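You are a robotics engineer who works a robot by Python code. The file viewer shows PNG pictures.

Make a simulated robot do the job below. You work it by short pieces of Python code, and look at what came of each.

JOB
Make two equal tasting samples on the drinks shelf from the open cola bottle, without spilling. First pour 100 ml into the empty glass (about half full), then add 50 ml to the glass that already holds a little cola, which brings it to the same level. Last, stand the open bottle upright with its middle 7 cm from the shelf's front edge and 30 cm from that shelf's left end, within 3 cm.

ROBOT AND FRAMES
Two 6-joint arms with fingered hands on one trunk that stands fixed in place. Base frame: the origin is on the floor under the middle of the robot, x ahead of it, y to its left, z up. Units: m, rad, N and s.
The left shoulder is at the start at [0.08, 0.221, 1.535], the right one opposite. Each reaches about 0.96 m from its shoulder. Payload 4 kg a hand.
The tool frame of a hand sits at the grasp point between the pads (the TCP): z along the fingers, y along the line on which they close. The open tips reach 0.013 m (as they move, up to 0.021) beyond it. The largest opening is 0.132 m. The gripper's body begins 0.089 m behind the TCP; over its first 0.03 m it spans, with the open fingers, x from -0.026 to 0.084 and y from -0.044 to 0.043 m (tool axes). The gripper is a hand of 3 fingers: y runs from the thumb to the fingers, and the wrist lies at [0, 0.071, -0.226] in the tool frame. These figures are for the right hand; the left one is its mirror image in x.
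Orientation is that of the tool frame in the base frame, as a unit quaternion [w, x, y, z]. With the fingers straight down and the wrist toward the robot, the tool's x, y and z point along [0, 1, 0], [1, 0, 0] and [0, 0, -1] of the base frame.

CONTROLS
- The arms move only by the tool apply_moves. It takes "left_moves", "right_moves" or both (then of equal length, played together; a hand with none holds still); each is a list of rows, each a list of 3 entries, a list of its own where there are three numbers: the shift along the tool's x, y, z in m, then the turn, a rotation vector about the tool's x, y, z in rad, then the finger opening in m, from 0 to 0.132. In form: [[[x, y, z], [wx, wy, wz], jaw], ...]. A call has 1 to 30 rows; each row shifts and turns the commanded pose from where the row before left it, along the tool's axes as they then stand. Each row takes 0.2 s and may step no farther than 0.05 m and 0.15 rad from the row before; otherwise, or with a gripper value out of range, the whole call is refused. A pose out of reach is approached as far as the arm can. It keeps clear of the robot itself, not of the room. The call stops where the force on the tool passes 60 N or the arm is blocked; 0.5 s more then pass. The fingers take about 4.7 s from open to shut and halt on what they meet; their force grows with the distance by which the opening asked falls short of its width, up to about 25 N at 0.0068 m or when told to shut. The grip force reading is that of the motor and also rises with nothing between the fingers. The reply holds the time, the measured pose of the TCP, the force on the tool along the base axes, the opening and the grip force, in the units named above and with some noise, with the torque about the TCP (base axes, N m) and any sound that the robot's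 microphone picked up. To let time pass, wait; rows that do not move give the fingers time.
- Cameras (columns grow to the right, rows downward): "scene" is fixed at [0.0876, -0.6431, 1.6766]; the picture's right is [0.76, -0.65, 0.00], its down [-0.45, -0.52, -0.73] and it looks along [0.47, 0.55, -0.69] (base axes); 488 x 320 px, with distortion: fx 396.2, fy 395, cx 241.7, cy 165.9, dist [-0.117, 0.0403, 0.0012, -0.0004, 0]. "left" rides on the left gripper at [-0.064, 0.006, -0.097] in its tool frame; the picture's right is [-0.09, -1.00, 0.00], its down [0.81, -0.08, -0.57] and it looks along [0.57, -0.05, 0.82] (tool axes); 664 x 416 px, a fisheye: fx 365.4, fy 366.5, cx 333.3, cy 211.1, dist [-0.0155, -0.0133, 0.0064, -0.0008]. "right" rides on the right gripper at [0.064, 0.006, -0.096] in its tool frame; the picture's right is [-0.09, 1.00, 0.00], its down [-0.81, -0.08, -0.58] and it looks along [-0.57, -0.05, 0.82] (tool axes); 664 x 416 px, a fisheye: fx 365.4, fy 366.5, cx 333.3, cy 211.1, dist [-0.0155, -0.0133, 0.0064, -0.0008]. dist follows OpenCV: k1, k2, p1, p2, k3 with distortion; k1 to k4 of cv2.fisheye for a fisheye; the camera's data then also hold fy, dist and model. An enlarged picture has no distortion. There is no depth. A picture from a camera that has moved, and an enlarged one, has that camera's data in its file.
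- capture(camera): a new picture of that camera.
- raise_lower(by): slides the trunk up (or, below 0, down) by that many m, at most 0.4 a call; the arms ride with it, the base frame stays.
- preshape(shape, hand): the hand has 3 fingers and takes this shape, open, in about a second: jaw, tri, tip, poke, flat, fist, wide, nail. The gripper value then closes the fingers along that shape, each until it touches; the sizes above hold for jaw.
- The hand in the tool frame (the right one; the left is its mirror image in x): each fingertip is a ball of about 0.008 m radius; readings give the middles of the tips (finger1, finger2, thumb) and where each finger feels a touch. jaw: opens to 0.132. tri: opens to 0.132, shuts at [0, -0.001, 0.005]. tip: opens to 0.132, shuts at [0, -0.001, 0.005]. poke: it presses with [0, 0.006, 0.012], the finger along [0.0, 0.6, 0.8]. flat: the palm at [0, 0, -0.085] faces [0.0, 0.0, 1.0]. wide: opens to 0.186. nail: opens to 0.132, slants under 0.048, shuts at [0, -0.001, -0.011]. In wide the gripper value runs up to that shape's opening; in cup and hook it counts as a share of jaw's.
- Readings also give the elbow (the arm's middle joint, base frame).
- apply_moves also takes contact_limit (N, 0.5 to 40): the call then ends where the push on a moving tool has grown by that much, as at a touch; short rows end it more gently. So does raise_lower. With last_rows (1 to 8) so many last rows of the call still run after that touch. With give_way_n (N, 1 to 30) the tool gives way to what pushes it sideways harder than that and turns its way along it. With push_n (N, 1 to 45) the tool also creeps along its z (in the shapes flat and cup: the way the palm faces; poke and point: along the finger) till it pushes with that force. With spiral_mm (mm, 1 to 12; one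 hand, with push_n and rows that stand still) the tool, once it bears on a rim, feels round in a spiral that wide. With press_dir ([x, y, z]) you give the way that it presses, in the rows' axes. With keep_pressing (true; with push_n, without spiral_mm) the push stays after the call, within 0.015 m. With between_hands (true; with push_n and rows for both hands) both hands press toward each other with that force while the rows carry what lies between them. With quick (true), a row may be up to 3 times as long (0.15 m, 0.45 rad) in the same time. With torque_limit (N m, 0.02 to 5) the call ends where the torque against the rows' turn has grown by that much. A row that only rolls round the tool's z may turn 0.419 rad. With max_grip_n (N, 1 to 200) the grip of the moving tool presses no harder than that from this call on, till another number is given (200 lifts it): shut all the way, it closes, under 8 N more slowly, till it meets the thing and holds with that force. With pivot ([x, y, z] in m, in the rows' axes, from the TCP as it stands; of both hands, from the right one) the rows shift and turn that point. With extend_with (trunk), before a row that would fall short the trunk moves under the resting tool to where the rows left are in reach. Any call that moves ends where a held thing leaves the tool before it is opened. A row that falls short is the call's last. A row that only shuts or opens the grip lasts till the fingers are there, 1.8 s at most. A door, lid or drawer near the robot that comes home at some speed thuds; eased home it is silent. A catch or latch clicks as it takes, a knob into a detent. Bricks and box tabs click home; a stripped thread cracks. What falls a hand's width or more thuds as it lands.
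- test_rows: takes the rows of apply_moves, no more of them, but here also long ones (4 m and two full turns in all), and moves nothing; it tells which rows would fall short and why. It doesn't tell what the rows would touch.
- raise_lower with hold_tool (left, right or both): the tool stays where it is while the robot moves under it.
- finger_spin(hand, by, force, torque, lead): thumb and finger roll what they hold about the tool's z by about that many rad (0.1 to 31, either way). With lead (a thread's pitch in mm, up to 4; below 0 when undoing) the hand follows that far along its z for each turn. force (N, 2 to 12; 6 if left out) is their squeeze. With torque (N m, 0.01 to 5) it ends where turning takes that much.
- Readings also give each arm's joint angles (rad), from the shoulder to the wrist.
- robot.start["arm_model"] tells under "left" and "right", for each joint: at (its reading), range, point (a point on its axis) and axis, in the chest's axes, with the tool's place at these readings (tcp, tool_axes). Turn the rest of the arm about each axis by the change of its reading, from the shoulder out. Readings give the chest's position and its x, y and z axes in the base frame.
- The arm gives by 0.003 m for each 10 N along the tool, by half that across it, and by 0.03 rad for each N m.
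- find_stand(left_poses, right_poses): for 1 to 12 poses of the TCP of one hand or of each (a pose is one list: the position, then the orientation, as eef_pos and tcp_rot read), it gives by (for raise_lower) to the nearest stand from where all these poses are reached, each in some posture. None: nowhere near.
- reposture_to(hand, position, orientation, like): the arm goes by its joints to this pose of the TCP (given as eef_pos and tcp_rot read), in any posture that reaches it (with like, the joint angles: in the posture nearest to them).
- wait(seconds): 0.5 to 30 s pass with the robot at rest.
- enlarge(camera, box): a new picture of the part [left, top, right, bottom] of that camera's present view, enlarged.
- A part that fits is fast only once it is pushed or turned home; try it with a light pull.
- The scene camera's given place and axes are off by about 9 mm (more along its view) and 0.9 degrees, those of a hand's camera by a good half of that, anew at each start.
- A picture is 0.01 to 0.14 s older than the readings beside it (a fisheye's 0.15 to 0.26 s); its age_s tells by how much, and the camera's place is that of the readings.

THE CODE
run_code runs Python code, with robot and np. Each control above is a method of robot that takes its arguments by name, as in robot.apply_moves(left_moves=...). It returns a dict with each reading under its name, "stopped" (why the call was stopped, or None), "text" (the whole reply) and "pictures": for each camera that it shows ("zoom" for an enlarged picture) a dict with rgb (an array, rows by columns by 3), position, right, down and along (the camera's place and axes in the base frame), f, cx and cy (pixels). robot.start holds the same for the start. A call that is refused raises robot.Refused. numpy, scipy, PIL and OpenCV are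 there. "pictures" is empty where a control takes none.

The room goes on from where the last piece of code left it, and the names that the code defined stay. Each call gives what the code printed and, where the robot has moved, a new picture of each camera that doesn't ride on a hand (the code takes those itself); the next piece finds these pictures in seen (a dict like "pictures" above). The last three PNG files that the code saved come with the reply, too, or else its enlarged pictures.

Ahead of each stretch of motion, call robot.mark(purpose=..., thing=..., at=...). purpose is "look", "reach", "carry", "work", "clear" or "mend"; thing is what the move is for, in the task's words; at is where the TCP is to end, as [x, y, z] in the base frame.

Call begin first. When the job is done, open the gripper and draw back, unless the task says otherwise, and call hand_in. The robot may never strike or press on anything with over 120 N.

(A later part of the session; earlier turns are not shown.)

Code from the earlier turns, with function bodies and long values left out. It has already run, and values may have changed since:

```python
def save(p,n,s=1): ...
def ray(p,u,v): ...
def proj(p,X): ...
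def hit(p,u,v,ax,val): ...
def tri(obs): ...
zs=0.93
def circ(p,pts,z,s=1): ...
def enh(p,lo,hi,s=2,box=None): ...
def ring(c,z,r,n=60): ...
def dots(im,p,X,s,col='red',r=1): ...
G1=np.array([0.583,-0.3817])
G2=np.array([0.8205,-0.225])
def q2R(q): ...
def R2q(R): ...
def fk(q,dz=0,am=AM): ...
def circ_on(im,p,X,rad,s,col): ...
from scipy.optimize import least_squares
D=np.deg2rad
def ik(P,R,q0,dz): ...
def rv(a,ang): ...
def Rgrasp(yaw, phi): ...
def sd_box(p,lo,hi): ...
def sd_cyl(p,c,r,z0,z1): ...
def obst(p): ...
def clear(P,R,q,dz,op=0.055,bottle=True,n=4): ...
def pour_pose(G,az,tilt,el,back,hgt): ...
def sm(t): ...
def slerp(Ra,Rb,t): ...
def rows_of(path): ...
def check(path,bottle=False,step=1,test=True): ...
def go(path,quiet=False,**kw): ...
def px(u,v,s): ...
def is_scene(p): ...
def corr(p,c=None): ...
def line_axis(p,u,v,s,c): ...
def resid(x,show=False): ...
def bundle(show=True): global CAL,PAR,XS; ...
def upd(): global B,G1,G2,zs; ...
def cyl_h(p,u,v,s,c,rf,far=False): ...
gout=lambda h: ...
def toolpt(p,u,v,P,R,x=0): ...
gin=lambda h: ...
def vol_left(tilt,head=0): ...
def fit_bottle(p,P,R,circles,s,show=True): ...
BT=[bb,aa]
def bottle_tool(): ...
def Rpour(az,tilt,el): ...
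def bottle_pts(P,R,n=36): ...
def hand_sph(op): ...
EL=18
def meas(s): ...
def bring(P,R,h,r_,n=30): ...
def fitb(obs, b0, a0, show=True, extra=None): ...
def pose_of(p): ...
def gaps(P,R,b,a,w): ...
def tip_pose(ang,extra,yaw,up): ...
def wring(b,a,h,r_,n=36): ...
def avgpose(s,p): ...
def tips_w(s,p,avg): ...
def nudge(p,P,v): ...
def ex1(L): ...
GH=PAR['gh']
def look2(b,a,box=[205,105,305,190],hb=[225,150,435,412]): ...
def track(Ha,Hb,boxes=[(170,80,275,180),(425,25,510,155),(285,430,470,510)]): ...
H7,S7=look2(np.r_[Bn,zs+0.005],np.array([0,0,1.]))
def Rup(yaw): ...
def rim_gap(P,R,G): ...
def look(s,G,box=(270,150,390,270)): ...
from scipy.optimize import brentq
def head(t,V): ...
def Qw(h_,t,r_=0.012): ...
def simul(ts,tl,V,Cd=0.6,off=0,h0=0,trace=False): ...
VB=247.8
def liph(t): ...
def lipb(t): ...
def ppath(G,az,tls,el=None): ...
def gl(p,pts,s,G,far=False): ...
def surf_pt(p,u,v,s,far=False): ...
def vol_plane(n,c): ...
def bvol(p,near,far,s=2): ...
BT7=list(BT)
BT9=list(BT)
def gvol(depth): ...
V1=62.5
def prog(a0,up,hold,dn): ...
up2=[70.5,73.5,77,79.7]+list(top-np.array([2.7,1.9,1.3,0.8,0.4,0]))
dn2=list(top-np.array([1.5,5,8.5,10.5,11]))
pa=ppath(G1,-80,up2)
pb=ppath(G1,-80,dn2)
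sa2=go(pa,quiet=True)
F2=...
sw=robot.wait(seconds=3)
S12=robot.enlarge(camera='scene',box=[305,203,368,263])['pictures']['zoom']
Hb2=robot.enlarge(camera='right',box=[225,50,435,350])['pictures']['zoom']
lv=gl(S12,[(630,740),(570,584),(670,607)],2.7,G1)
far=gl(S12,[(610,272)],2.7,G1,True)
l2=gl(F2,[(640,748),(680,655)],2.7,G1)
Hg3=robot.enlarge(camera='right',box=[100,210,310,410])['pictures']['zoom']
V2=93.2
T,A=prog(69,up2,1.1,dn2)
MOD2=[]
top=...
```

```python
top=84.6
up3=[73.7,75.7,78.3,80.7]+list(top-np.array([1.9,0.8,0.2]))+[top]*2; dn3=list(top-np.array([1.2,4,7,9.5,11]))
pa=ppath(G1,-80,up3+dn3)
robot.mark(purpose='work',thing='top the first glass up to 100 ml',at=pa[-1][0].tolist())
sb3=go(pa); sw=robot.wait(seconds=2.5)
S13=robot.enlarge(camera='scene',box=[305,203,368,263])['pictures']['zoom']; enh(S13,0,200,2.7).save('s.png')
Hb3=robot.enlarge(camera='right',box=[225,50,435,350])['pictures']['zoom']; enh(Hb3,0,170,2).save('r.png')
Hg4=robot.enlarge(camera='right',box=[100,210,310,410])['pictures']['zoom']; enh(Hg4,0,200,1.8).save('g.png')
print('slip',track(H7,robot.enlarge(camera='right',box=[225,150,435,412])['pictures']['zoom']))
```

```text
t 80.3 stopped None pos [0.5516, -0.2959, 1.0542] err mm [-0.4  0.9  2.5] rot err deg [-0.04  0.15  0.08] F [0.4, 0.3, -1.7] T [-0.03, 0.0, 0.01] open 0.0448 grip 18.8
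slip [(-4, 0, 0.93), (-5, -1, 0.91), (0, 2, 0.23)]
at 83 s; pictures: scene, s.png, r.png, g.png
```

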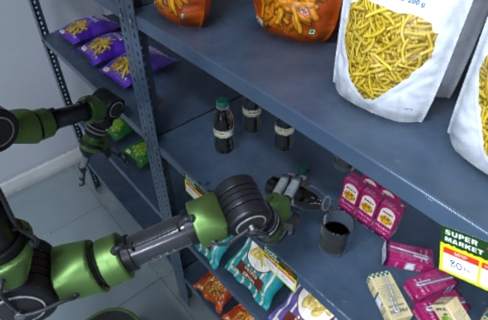

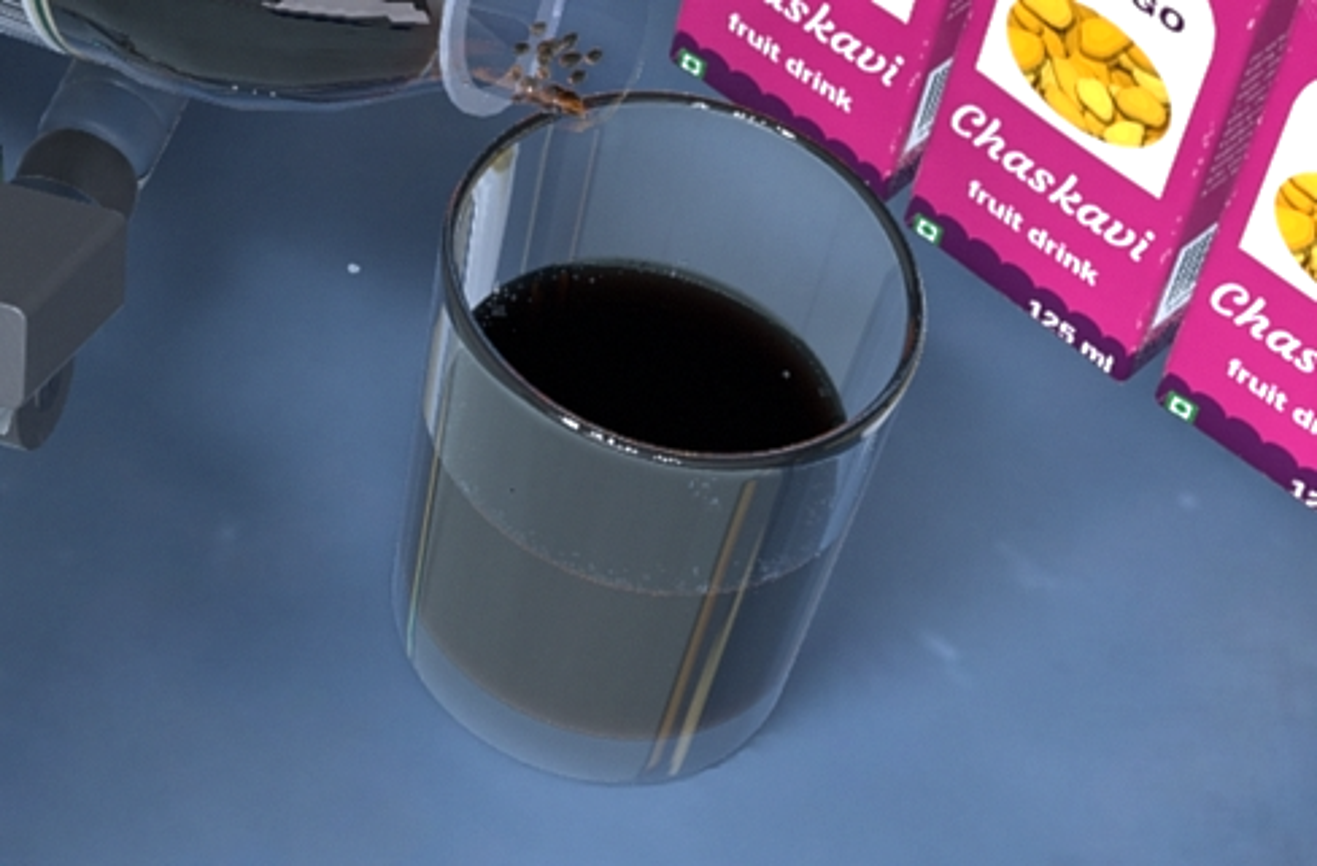

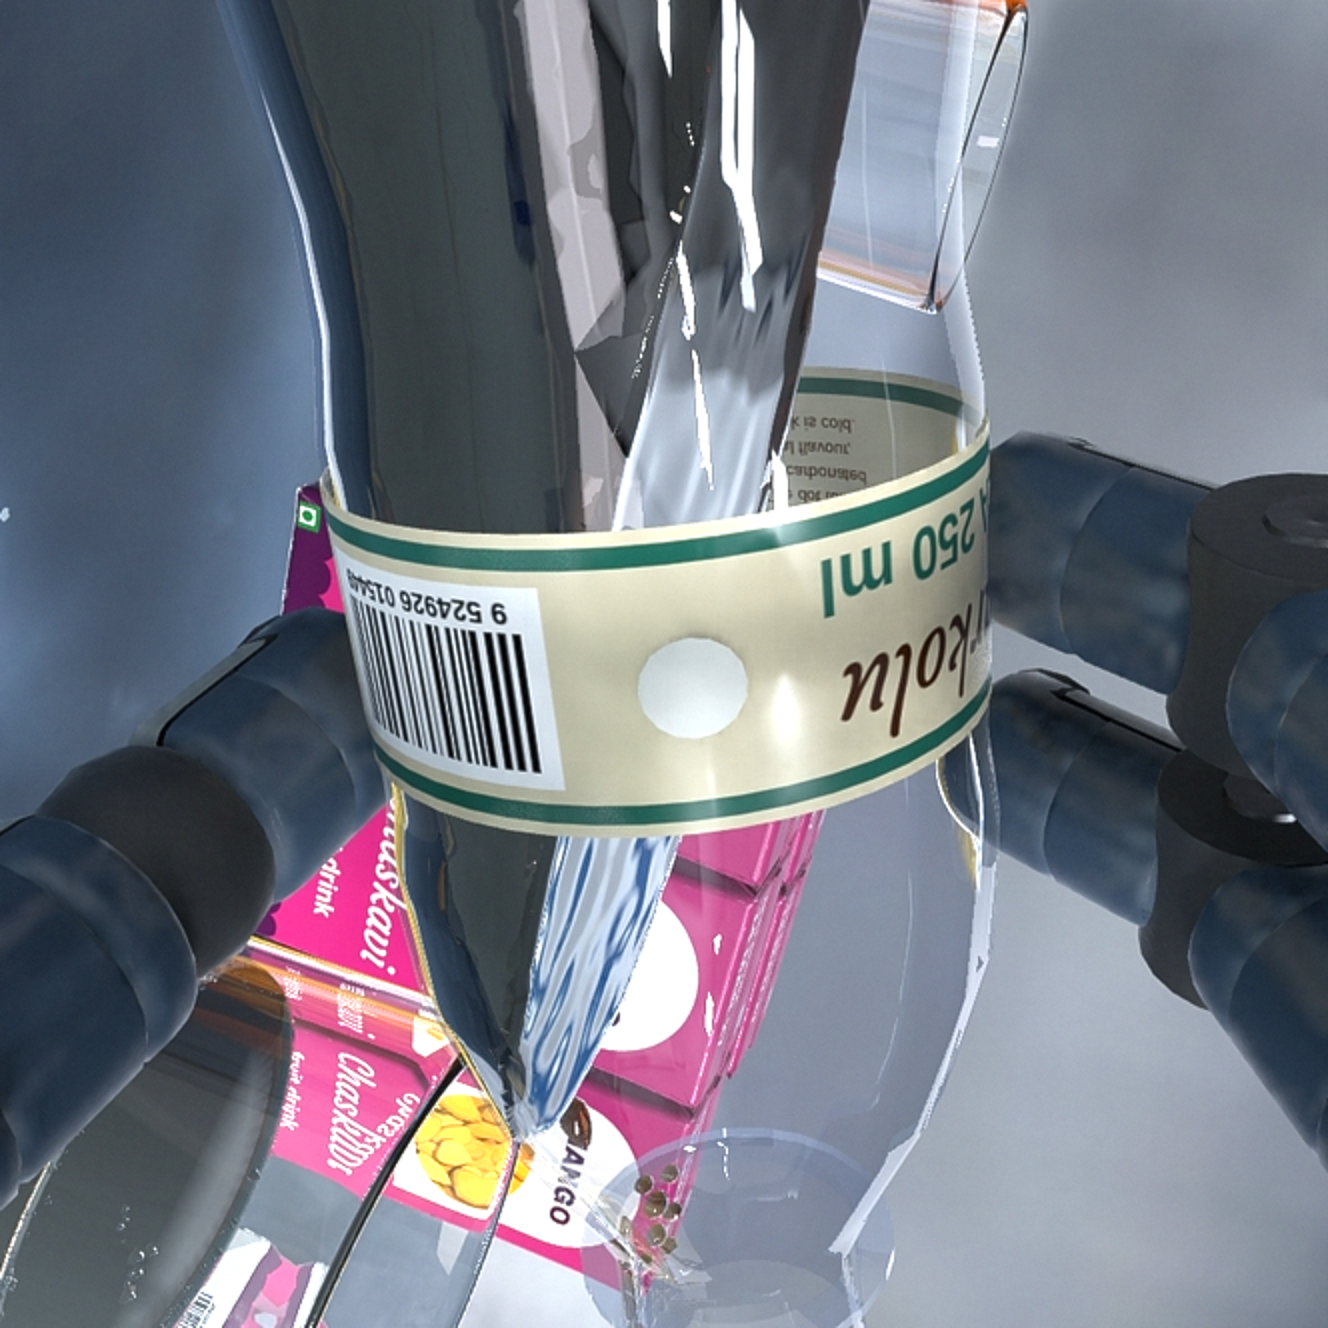

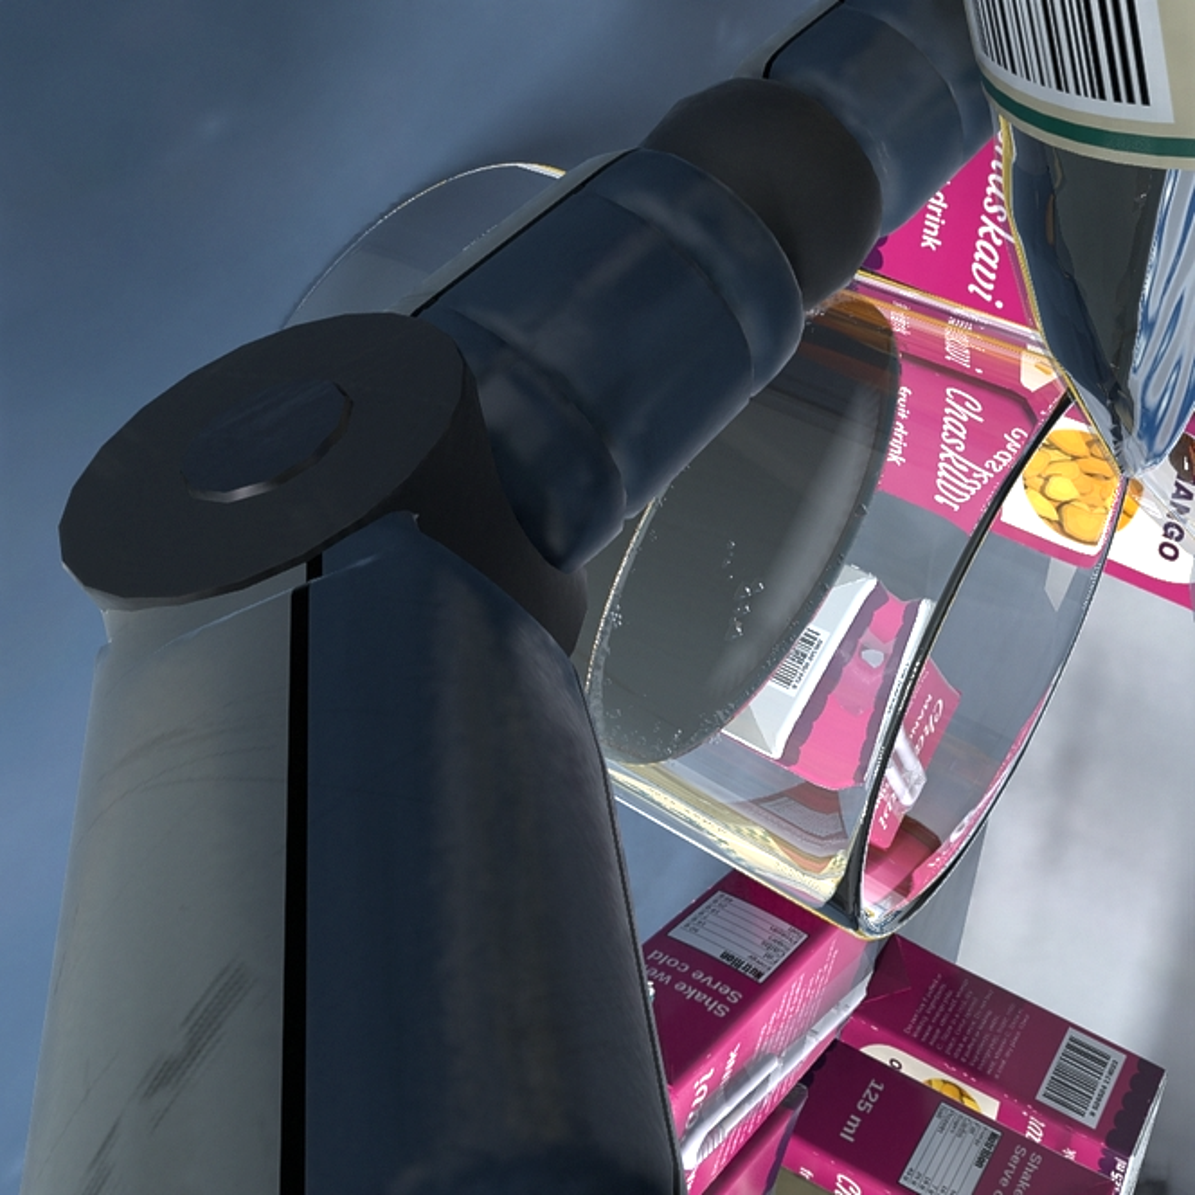

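```python
lv=gl(S13,[(630,740),(570,572),(675,596)],2.7,G1); far=gl(S13,[(612,258)],2.7,G1,True); print(lv,far,gvol(lv[2]-lv[0]),gvol(far[0]-0.0366+0.0251))
BT[:]=BT9
bvol(Hb3,[(700,170),(678,270),(648,390),(615,515),(556,845),(535,940),(522,1040)],[(862,60),(830,200),(803,360),(775,470),(679,845),(632,980),(583,1085)])
BT[:]=BT7
AZ2=-40; EL2=19
def lip_pose(L,az,tilt,el): return pour_pose(L[:2],az,tilt,el,0,L[2])
def dvec(az): return np.array([np.cos(D(az)),np.sin(D(az))])
La=np.r_[G1-0.013*dvec(-80),liph(73.6)]; Lb=np.r_[G2-0.03*dvec(AZ2),0.126]
c1=La+[0.02,0.07,0.055]; c2=Lb+[-0.10,-0.02,0.025]
path=[]; N=22
for i in range(1,N+1):
    t=0.1*i/N+0.9*sm(i/N); L=(1-t)**3*La+3*t*(1-t)**2*c1+3*t*t*(1-t)*c2+t**3*Lb
    path.append((*lip_pose(L,-80+(AZ2+80)*sm(min(t*1.15,1))*0.5+(AZ2+80)*0.5*min(t*1.15,1),73.6+(70-73.6)*t-7*np.sin(np.pi*t),EL+(EL2-EL)*t),0.03))
check(path,True,1)
```

```text
[0.0092 0.049  0.0487] [0.0517] (np.float64(100.6), np.float64(100.9)) (np.float64(102.5), np.float64(102.8))
vol by point [np.float64(150.2), np.float64(149.1), np.float64(148.2), np.float64(147.9), np.float64(149.7), np.float64(147.7), np.float64(147.8), np.float64(146.0), np.float64(145.4), np.float64(146.9), np.float64(144.0), np.float64(141.6), np.float64(141.0), np.float64(139.1)] h [0.039 0.045 0.052 0.06  0.084 0.093 0.103 0.034 0.045 0.059 0.07  0.111
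 0.124 0.13 ]
tilt read 73.07 by waterline 72.43, vol 146.2 [-0.   -0.12 -0.22 -0.22  0.36  0.11  0.27 -0.1  -0.07  0.39  0.04  0.04
 -0.03 -0.45]
0 [ 0.552 -0.295  1.053] 0.002 0.006 [ 0.36 -0.2   1.98  0.18 -1.25 -0.77] 0.0 G1-B0.13:7 shelf-th:54 cart-B0.12:82 upper-wr:95
1 [ 0.553 -0.291  1.055] 0.005 0.013 [ 0.34 -0.2   1.99  0.17 -1.25 -0.77] 0.0 G1-B0.13:12 shelf-th:56 cart-B0.12:81 upper-wr:93
2 [ 0.554 -0.285  1.059] 0.007 0.020 [ 0.33 -0.2   2.    0.16 -1.26 -0.77] 0.0 G1-B0.13:18 shelf-B0.02:60 cart-B0.12:80 upper-wr:89
3 [ 0.556 -0.278  1.062] 0.008 0.027 [ 0.31 -0.2   2.01  0.15 -1.26 -0.78] 0.0 G1-B0.13:26 shelf-B0.02:63 cart-B0.12:79 upper-wr:85
4 [ 0.558 -0.27   1.066] 0.009 0.035 [ 0.29 -0.19  2.02  0.14 -1.27 -0.79] 0.0 G1-B0.15:34 shelf-B0.02:65 cart-B0.12:78 upper-wr:80
5 [ 0.562 -0.261  1.07 ] 0.010 0.044 [ 0.27 -0.19  2.02  0.13 -1.27 -0.82] 0.0 G1-B0.15:43 shelf-B0.02:68 upper-wr:75 cart-B0.15:76
6 [ 0.566 -0.252  1.073] 0.011 0.051 [ 0.26 -0.17  2.01  0.14 -1.28 -0.86] 0.0 G1-B0.15:54 upper-wr:69 shelf-B0.02:70 cart-B0.15:72
7 [ 0.572 -0.243  1.075] 0.011 0.058 [ 0.25 -0.15  2.    0.15 -1.28 -0.9 ] 0.0 G1-th:61 upper-wr:62 cart-B0.15:69 shelf-B0.02:71
8 [ 0.579 -0.233  1.077] 0.012 0.063 [ 0.24 -0.13  1.98  0.17 -1.29 -0.96] 0.0 upper-wr:54 G1-th:63 cart-B0.15:67 shelf-B0.02:72
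9 [ 0.587 -0.225  1.078] 0.012 0.065 [ 0.23 -0.09  1.95  0.19 -1.29 -1.02] 0.0 upper-wr:46 G1-th:65 cart-B0.15:65 shelf-B0.02:72
10 [ 0.597 -0.217  1.078] 0.013 0.066 [ 0.23 -0.05  1.91  0.22 -1.3  -1.08] 0.0 upper-wr:38 cart-B0.15:66 G1-th:67 shelf-B0.02:72
11 [ 0.608 -0.209  1.078] 0.013 0.063 [ 0.23 -0.01  1.86  0.25 -1.31 -1.15] 0.0 upper-wr:32 G1-th:67 cart-B0.15:68 shelf-B0.02:71
12 [ 0.62  -0.203  1.077] 0.014 0.059 [ 0.22  0.04  1.81  0.28 -1.32 -1.2 ] 0.0 upper-wr:29 G1-body:63 shelf-B0.02:71 cart-B0.15:72
13 [ 0.633 -0.197  1.075] 0.014 0.053 [ 0.22  0.09  1.74  0.31 -1.33 -1.25] 0.0 upper-wr:30 G1-body:60 shelf-B0.02:70 cart-th:78
14 [ 0.647 -0.192  1.074] 0.014 0.045 [ 0.22  0.14  1.67  0.33 -1.33 -1.28] 0.0 upper-wr:32 G1-body:58 shelf-B0.02:69 cart-th:71
15 [ 0.66  -0.188  1.072] 0.014 0.037 [ 0.21  0.19  1.61  0.35 -1.33 -1.31] 0.0 upper-wr:33 G1-body:58 G2-B0.15:61 cart-th:64
16 [ 0.673 -0.184  1.07 ] 0.014 0.028 [ 0.2   0.24  1.54  0.37 -1.33 -1.33] 0.0 upper-wr:35 G2-B0.15:50 cart-body:55 b3-B0.06:56
17 [ 0.685 -0.18   1.068] 0.013 0.014 [ 0.19  0.28  1.48  0.37 -1.32 -1.33] 0.0 upper-wr:36 G2-B0.15:42 b3-B0.04:46 cart-body:47
18 [ 0.696 -0.177  1.066] 0.011 0.012 [ 0.18  0.31  1.43  0.37 -1.31 -1.32] 0.0 G2-B0.15:36 b3-B0.04:36 upper-wr:37 cart-body:41
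19 [ 0.705 -0.175  1.065] 0.009 0.009 [ 0.18  0.33  1.39  0.37 -1.3  -1.32] 0.0 b3-B0.04:29 G2-B0.13:31 cart-body:37 upper-wr:39
20 [ 0.71  -0.173  1.064] 0.006 0.006 [ 0.17  0.35  1.36  0.38 -1.3  -1.31] 0.0 b3-B0.04:24 G2-B0.13:28 cart-body:35 upper-wr:39
21 [ 0.713 -0.173  1.063] 0.003 0.003 [ 0.17  0.36  1.35  0.38 -1.29 -1.31] 0.0 b3-B0.02:22 G2-B0.13:26 cart-body:34 upper-wr:40
every row is in reach
right fingertips at the last pose, as now bent (base frame): [[0.704, -0.149, 1.086], [0.724, -0.161, 1.093], [0.715, -0.184, 1.037]]
at 83 s; pictures: scene
```

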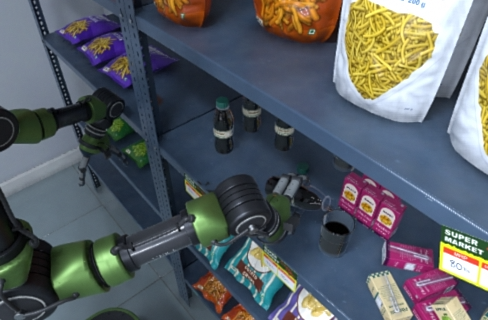

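```python
V3=101.3
c1=La+[0.02,0.07,0.04]; c2=Lb+[-0.10,-0.02,0.015]
path=[]; N=22
for i in range(1,N+1):
    t=0.1*i/N+0.9*sm(i/N); L=(1-t)**3*La+3*t*(1-t)**2*c1+3*t*t*(1-t)*c2+t**3*Lb
    path.append((*lip_pose(L,-80+(AZ2+80)*sm(min(t*1.15,1))*0.5+(AZ2+80)*0.5*min(t*1.15,1),73.6+(70-73.6)*t-7*np.sin(np.pi*t),EL+(EL2-EL)*t),0.03))
check(path,True,4,test=False)
robot.mark(purpose='carry',thing='open cola bottle to the glass with a little cola',at=path[-1][0].tolist())
s14=go(path); print(s14.get('right_touch'),s14['chest position'])
H14,S14=look(s14,G2,box=(235,100,395,260))
Hg5=robot.enlarge(camera='right',box=[100,210,310,410])['pictures']['zoom']; enh(Hg5,0,200,1.8).save('g.png')
```

```text
0 [ 0.552 -0.295  1.053] 0.002 0.006 [ 0.36 -0.2   1.98  0.18 -1.25 -0.77] 0.0 G1-B0.13:7 shelf-th:53 cart-B0.12:82 upper-wr:95
4 [ 0.558 -0.27   1.061] 0.009 0.035 [ 0.29 -0.2   2.    0.14 -1.25 -0.8 ] 0.0 G1-B0.15:29 shelf-B0.02:60 cart-B0.12:77 upper-wr:84
8 [ 0.579 -0.233  1.068] 0.012 0.063 [ 0.24 -0.13  1.96  0.17 -1.26 -0.96] 0.0 upper-wr:61 cart-B0.15:61 G1-th:63 shelf-B0.02:63
12 [ 0.62  -0.203  1.068] 0.014 0.059 [ 0.22  0.04  1.79  0.28 -1.29 -1.21] 0.0 upper-wr:38 G1-body:58 shelf-B0.02:62 cart-B0.15:68
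16 [ 0.673 -0.184  1.066] 0.013 0.028 [ 0.2   0.24  1.53  0.37 -1.32 -1.34] 0.0 upper-wr:38 G2-B0.15:47 cart-body:53 b3-B0.06:56
20 [ 0.71  -0.173  1.064] 0.006 0.006 [ 0.17  0.35  1.36  0.38 -1.3  -1.31] 0.0 b3-B0.04:24 G2-B0.13:28 cart-body:35 upper-wr:40
21 [ 0.713 -0.173  1.063] 0.003 0.003 [ 0.17  0.36  1.35  0.38 -1.29 -1.31] 0.0 b3-B0.02:22 G2-B0.13:26 cart-body:34 upper-wr:40
t 87.8 stopped None pos [0.7122, -0.1716, 1.0649] err mm [-1.2  1.3  1.5] rot err deg [-0.22 -0.03  0.47] F [1.2, 0.1, -1.1] T [0.0, -0.01, 0.02] open 0.0448 grip 17.7
[[0.0111, 0.0252, 0.0038], [-0.0115, 0.0249, 0.0042], [-0.0004, -0.0238, 0.0045]] [0.0039, -0.0, 1.5353]
slip px [(-4, 0, 0.93), (-5, -1, 0.93), (-1, 2, 0.53)]
at 88 s; pictures: scene, r.png, s.png, g.png
```

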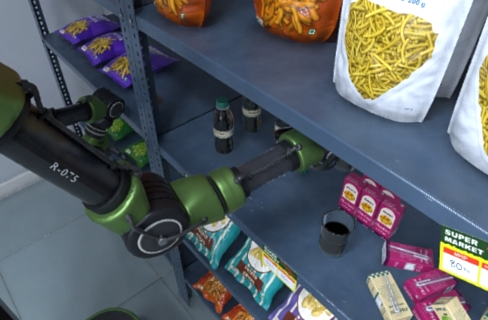

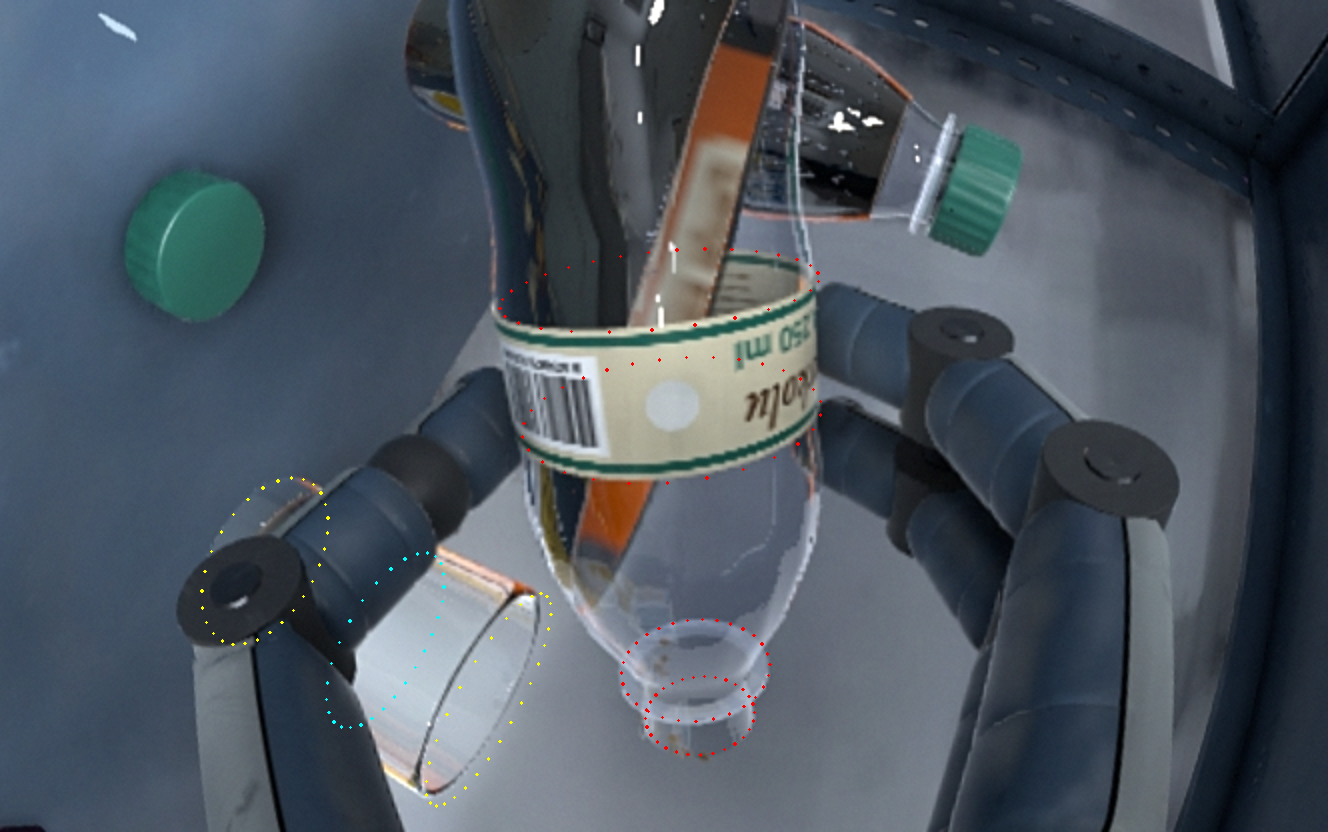

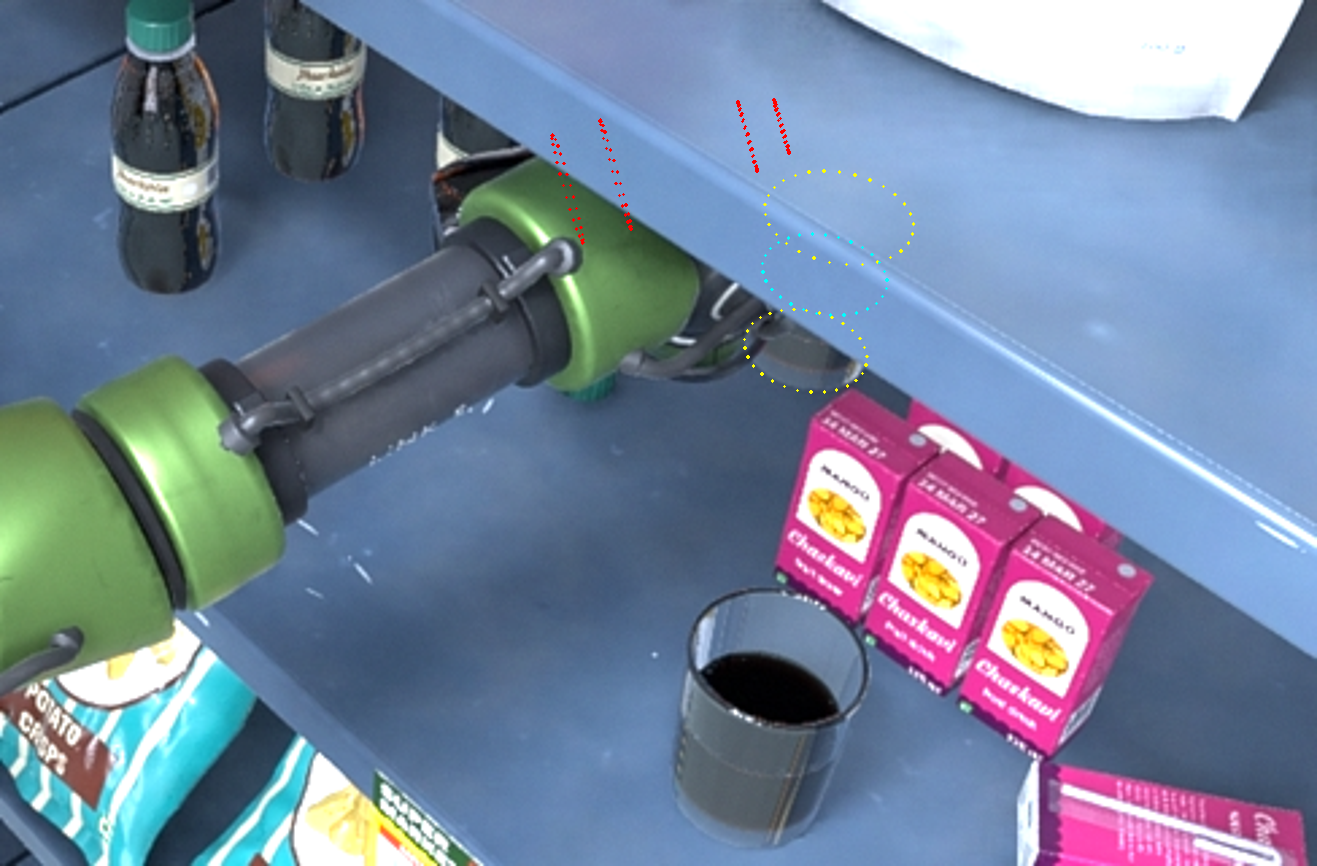

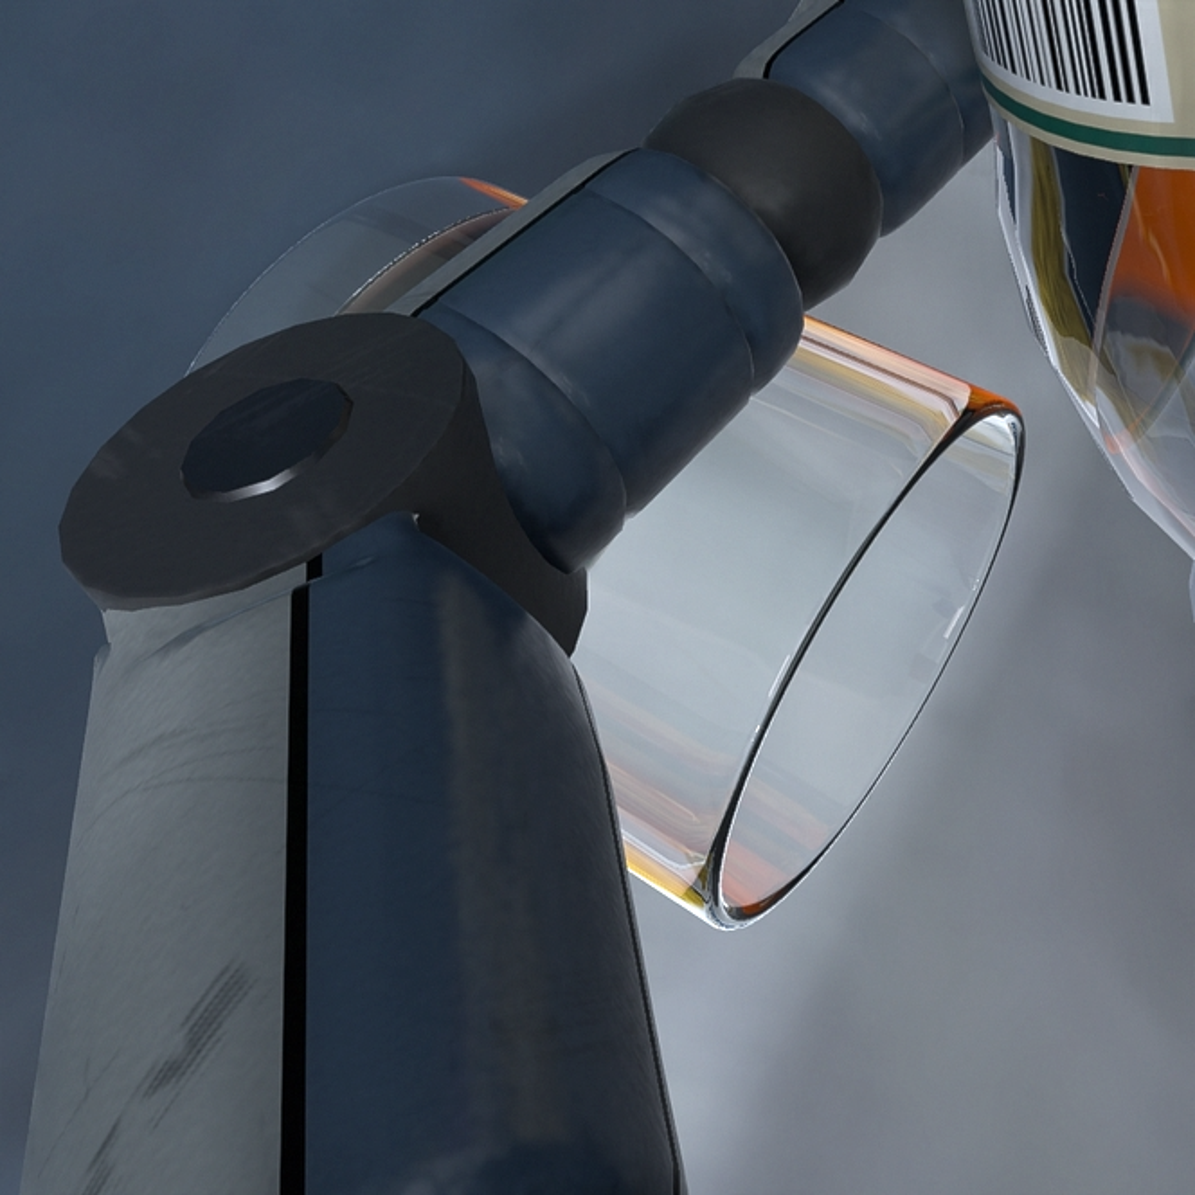

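```python
def fit_ring(p,pts,s,G,r_=0.0342):
    rs=[ray(corr(p),*px(u,v,s)) for u,v in pts]; t=np.linspace(0,2*np.pi,1440); U=np.c_[np.cos(t),np.sin(t),0*t]
    def f(x):
        out=[]
        for o,d in rs:
            V=x+r_*U-o; i=np.argmin(np.linalg.norm(np.cross(V,d),axis=1)); n=np.cross(np.cross([0,0,1],U[i]),d); out.append(V[i]@n/np.linalg.norm(n))
        return out
    s_=least_squares(f,np.r_[G,zs+GH-0.003],x_scale=0.001); print('rim centre - model (mm)',((s_.x-np.r_[G,zs+GH])*1000).round(1),'res',(s_.fun*1000).round(1)); return s_.x
rc1=fit_ring(Hg4,[(853,880),(880,755),(930,620),(1000,495),(1060,412),(1118,510),(1075,640),(1010,785),(930,895),(875,930)],1.8,G1,0.033)
rc2=fit_ring(Hg5,[(714,870),(755,745),(830,598),(910,485),(980,412),(1020,450),(990,565),(920,710),(810,868),(738,920)],1.8,G2,0.033)
MOD3=[]
for off,h0 in [(0,0),(-0.3,0),(-1,0),(-1,0.001)]:
    Cd=brentq(lambda c:simul(*prog(69,up2,1.1,dn2),VB-V1,c,off,h0)-(V2-V1),0.1,30); MOD3.append((Cd,off,h0))
for top in (88.5,89,89.5):
    up4=[70.4,71.5,73.3,75.5,78,80.6,83,84.7]+list(top-np.array([3.4,2.8,2.3,1.85,1.45,1.1,0.75,0.45,0.2,0]))+[top]*5; dn4=list(top-np.array([1.2,4,7,9.5,11]))
    tr=simul(*prog(70,up4,0,dn4),VB-V3,*MOD3[1],trace=True)
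    print(top,[round(simul(*prog(70,up4,0,dn4),VB-V3,*m),1) for m in MOD3],tr[:,2].max(),tr[:,3].max())
```

```text
rim centre - model (mm) [-1.3  2.3 -2.9] res [ 0.2  0.2  0.5 -0.  -0.3 -0.3  0.1  0.7  0.1 -0.4]
rim centre - model (mm) [ 2.5 -0.2 -3.8] res [ 0.1 -0.2 -0.2 -0.3  0.4 -0.3 -0.1 -0.   0.1 -0. ]
88.5 [np.float64(41.4), np.float64(41.4), np.float64(41.3), np.float64(41.3)] 7.671093103691274 15.471459279904792
89 [np.float64(45.5), np.float64(45.6), np.float64(45.8), np.float64(46.2)] 8.040720278109022 16.91481891642791
89.5 [np.float64(49.7), np.float64(49.9), np.float64(50.4), np.float64(51.0)] 8.412727488446844 18.41998601134285
at 88 s; pictures: none, as the robot has not moved
```

```python
G2c=G2+[0.002,-0.0005]; top=89.7
up4=[70.4,71.5,73.3,75.5,78,80.6,83,84.9]+list(top-np.array([3.7,3.0,2.4,1.9,1.45,1.1,0.75,0.45,0.2,0]))+[top]*5; dn4=list(top-np.array([1.2,4,7,9.5,11]))
pa=[]
for i,t in enumerate(up4+dn4):
    u=sm((i+1)/5); pa.append((*pour_pose(G2+(G2c-G2)*u,AZ2,t,EL2,0.03+(0.013-0.03)*u,0.126+(liph(t)+0.001-0.126)*u),0.03))
check(pa,True,4)
print(min(rim_gap(p,r,G2c)[0] for p,r,o in pa))
```

```text
0 [ 0.715 -0.174  1.063] 0.002 0.007 [ 0.18  0.37  1.33  0.38 -1.29 -1.32] 0.0 b3-B0.02:21 G2-B0.13:24 cart-body:32 upper-wr:41
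4 [ 0.728 -0.184  1.056] 0.002 0.044 [ 0.21  0.47  1.17  0.45 -1.35 -1.32] 0.0 G2-B0.12:5 cart-body:14 b3-B0.02:20 upper-wr:47
8 [ 0.728 -0.184  1.065] 0.001 0.019 [ 0.22  0.53  1.09  0.51 -1.45 -1.28] 0.0 G2-B0.13:7 cart-body:16 b3-B0.02:20 upper-wr:41
12 [ 0.728 -0.184  1.068] 0.001 0.008 [ 0.23  0.54  1.06  0.53 -1.47 -1.27] 0.0 G2-B0.13:8 cart-body:17 b3-B0.02:20 upper-wr:40
16 [ 0.729 -0.184  1.069] 0.000 0.004 [ 0.23  0.55  1.05  0.54 -1.48 -1.27] 0.0 G2-B0.13:8 cart-body:18 b3-B0.02:20 upper-wr:39
20 [ 0.729 -0.185  1.069] 0.000 0.000 [ 0.23  0.56  1.05  0.54 -1.49 -1.27] 0.0 G2-B0.13:8 cart-body:18 b3-B0.02:20 upper-wr:39
24 [ 0.728 -0.184  1.065] 0.003 0.049 [ 0.22  0.52  1.09  0.51 -1.44 -1.28] 0.0 G2-B0.13:7 cart-body:16 b3-B0.02:20 upper-wr:41
27 [ 0.728 -0.184  1.057] 0.001 0.026 [ 0.21  0.47  1.16  0.45 -1.35 -1.32] 0.0 G2-B0.13:6 cart-body:14 b3-B0.02:20 upper-wr:46
every row is in reach
right fingertips at the last pose, as now bent (base frame): [[0.721, -0.162, 1.083], [0.742, -0.174, 1.086], [0.726, -0.192, 1.029]]
0.012675695023123913
at 88 s; pictures: scene
```

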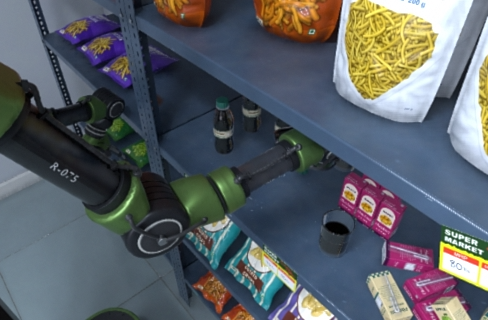

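```python
pa=[]
for i,t in enumerate(up4+dn4):
    u=sm((i+1)/5); pa.append((*pour_pose(G2+(G2c-G2)*u,AZ2,t,EL2+1.5*u,0.03+(0.013-0.03)*u,0.126+(liph(t)+0.001-0.126)*u),0.03))
EL2=20.5
robot.mark(purpose='work',thing='add 50 ml of cola to the glass that holds a little',at=pa[-1][0].tolist())
sb4=go(pa); sw=robot.wait(seconds=2.5)
Hb4=robot.enlarge(camera='right',box=[225,50,435,350])['pictures']['zoom']; enh(Hb4,0,170,2).save('r.png')
Hg6=robot.enlarge(camera='right',box=[100,210,310,410])['pictures']['zoom']; enh(Hg6,0,200,1.8).save('g.png')
S15=robot.enlarge(camera='scene',box=[290,130,390,200])['pictures']['zoom']; enh(S15,0,150,2.5).save('s.png')
print('slip',track(H7,robot.enlarge(camera='right',box=[225,150,435,412])['pictures']['zoom']))
```

```text
t 93.8 stopped None pos [0.7266, -0.183, 1.0582] err mm [-1.1  0.6  1.1] rot err deg [-0.04  0.33  0.04] F [0.3, 0.2, -1.0] T [-0.04, -0.01, 0.05] open 0.0447 grip 18.0
slip [(-4, 0, 0.97), (-4, 0, 0.93), (-2, 2, 0.54)]
at 97 s; pictures: scene, r.png, g.png, s.png
```

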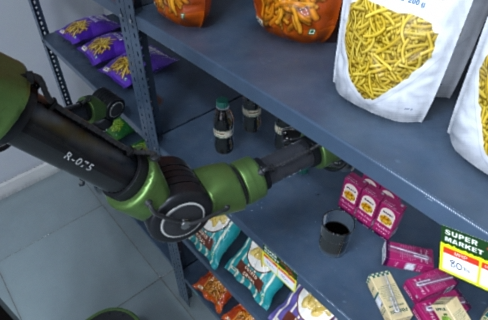

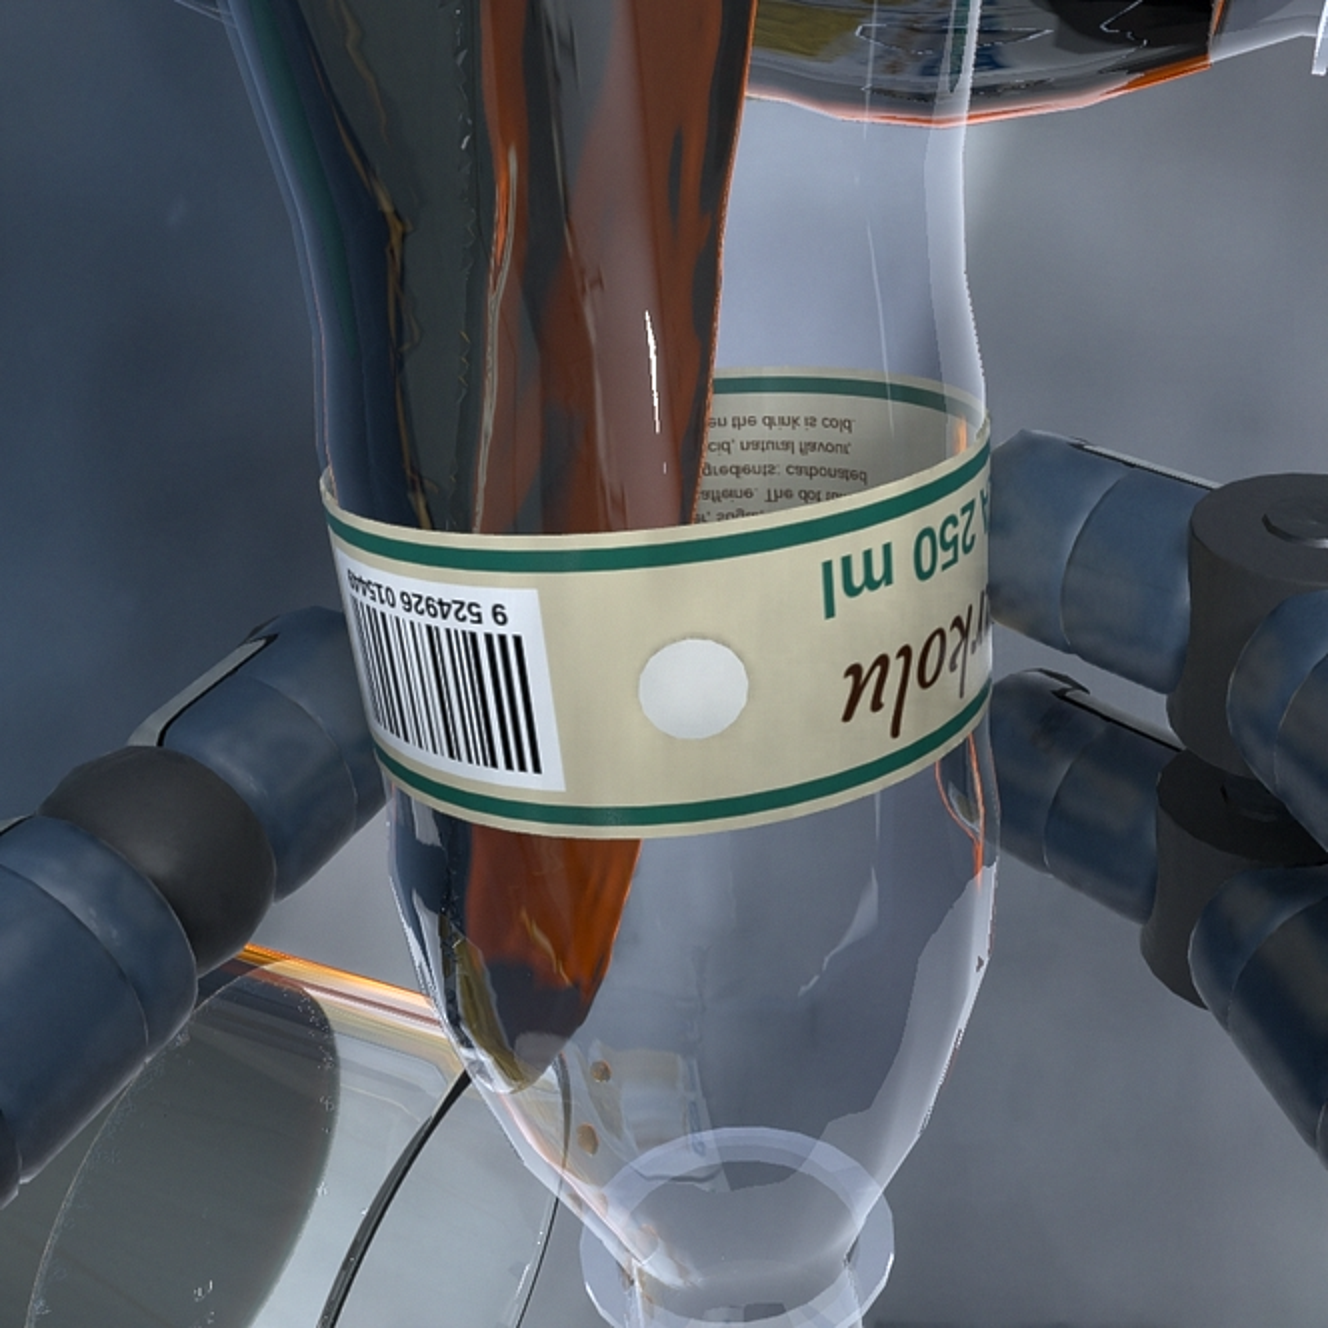

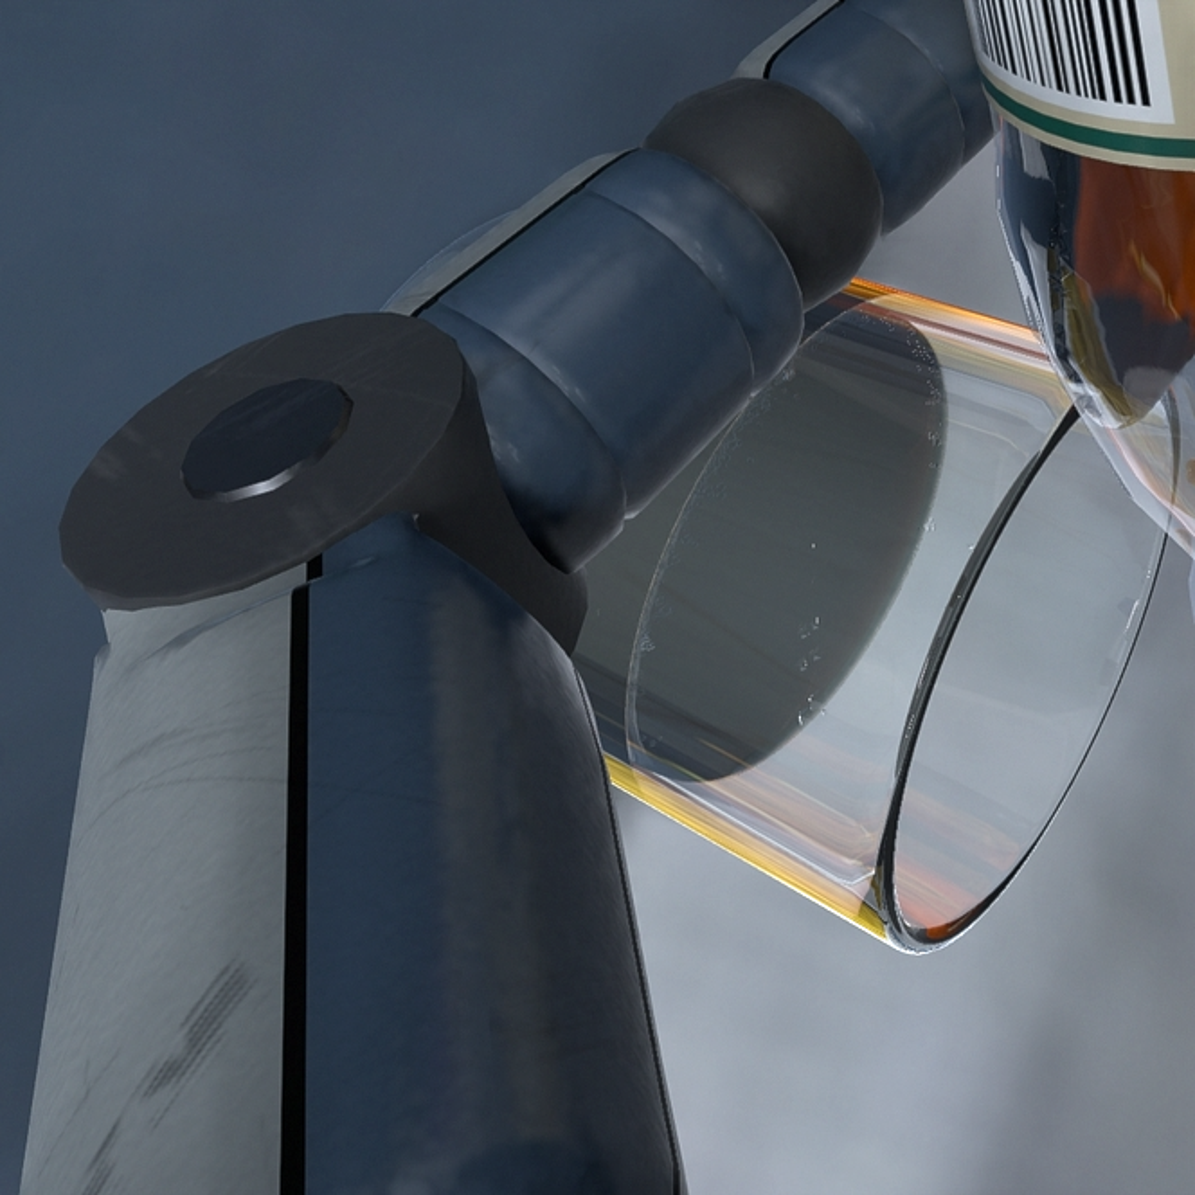

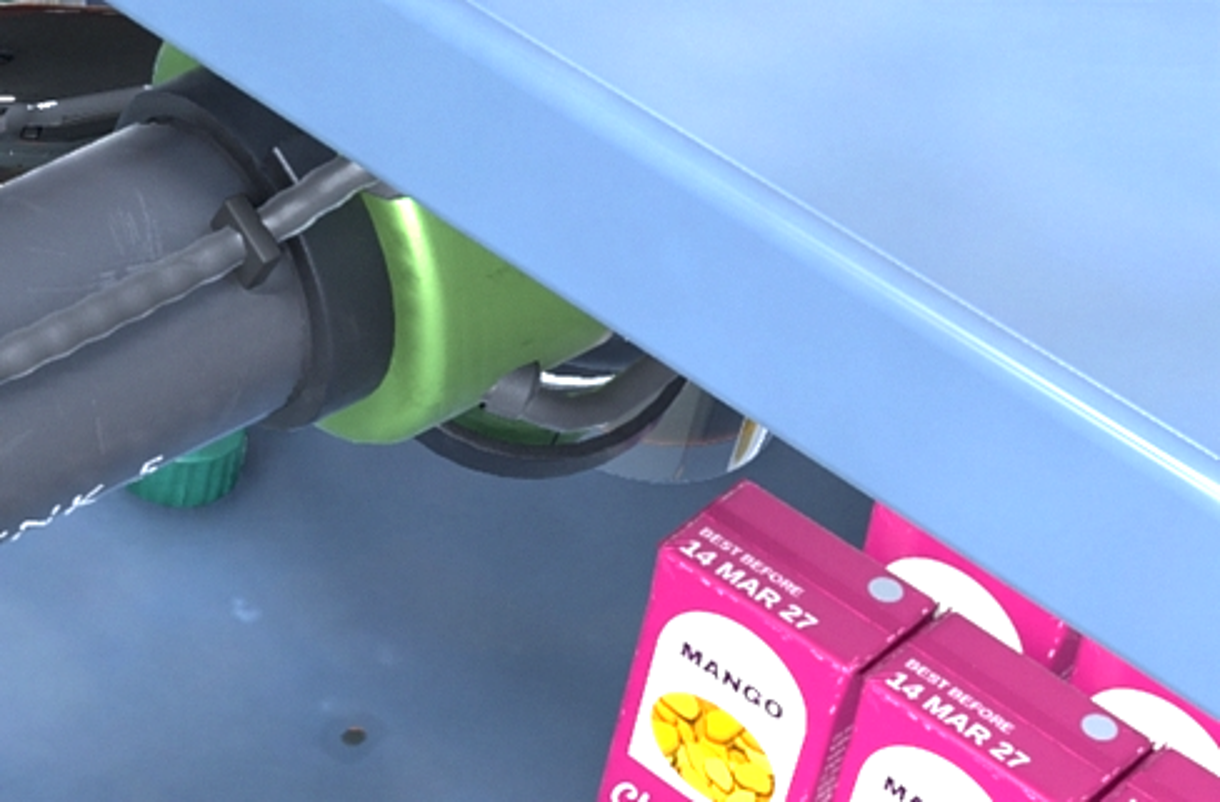

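```python
rc3=fit_ring(Hg6,[(886,880),(906,745),(950,615),(1010,497),(1066,420),(1163,560),(1135,650),(1085,765),(1000,893),(925,945)],1.8,G2,0.033)
def below_rim(p,rc,near,far):
    sh=rc[2]-(zs+GH-0.001); f=lambda h:gin(h-sh)
    return np.round([cyl_h(corr(p),u,v,1.8,rc[:2],f)-sh for u,v in near],4),np.round([cyl_h(corr(p),u,v,1.8,rc[:2],f,True)-sh for u,v in far],4)
print('G1',below_rim(Hg4,rc1,[(596,640),(620,565),(652,502)],[(885,460),(838,580),(760,690)]))
print('G2',below_rim(Hg6,rc3,[(636,630),(668,540),(720,442)],[(938,480),(895,600),(825,705)]))
BT[:]=BT9
bvol(Hb4,[(482,100),(490,280),(478,420),(472,520),(470,840),(460,920)],[(750,60),(728,200),(715,350),(697,500),(637,850),(610,965),(575,1035)])
BT[:]=BT7
```

```text
rim centre - model (mm) [-4.6  2.2 -2.4] res [ 0.   0.1  0.2  0.1 -0.2 -0.1  0.1  0.2 -0.  -0.1]
G1 (array([0.0505, 0.0506, 0.0509]), array([0.0511, 0.0518, 0.0514]))
G2 (array([0.0506, 0.0512, 0.0513]), array([0.051 , 0.0516, 0.0516]))
vol by point [np.float64(98.0), np.float64(99.4), np.float64(96.2), np.float64(98.8), np.float64(100.6), np.float64(94.0), np.float64(92.2), np.float64(91.1), np.float64(91.1), np.float64(89.8), np.float64(85.6), np.float64(89.2), np.float64(86.2)] h [0.034 0.044 0.053 0.06  0.085 0.093 0.033 0.044 0.058 0.072 0.11  0.121
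 0.126]
tilt read 78.40 by waterline 77.71, vol 93.9 [-0.32  0.08 -0.34  0.14  0.76 -0.21  0.05 -0.04  0.16  0.11 -0.3   0.28
 -0.36]
at 97 s; pictures: none, as the robot has not moved
```

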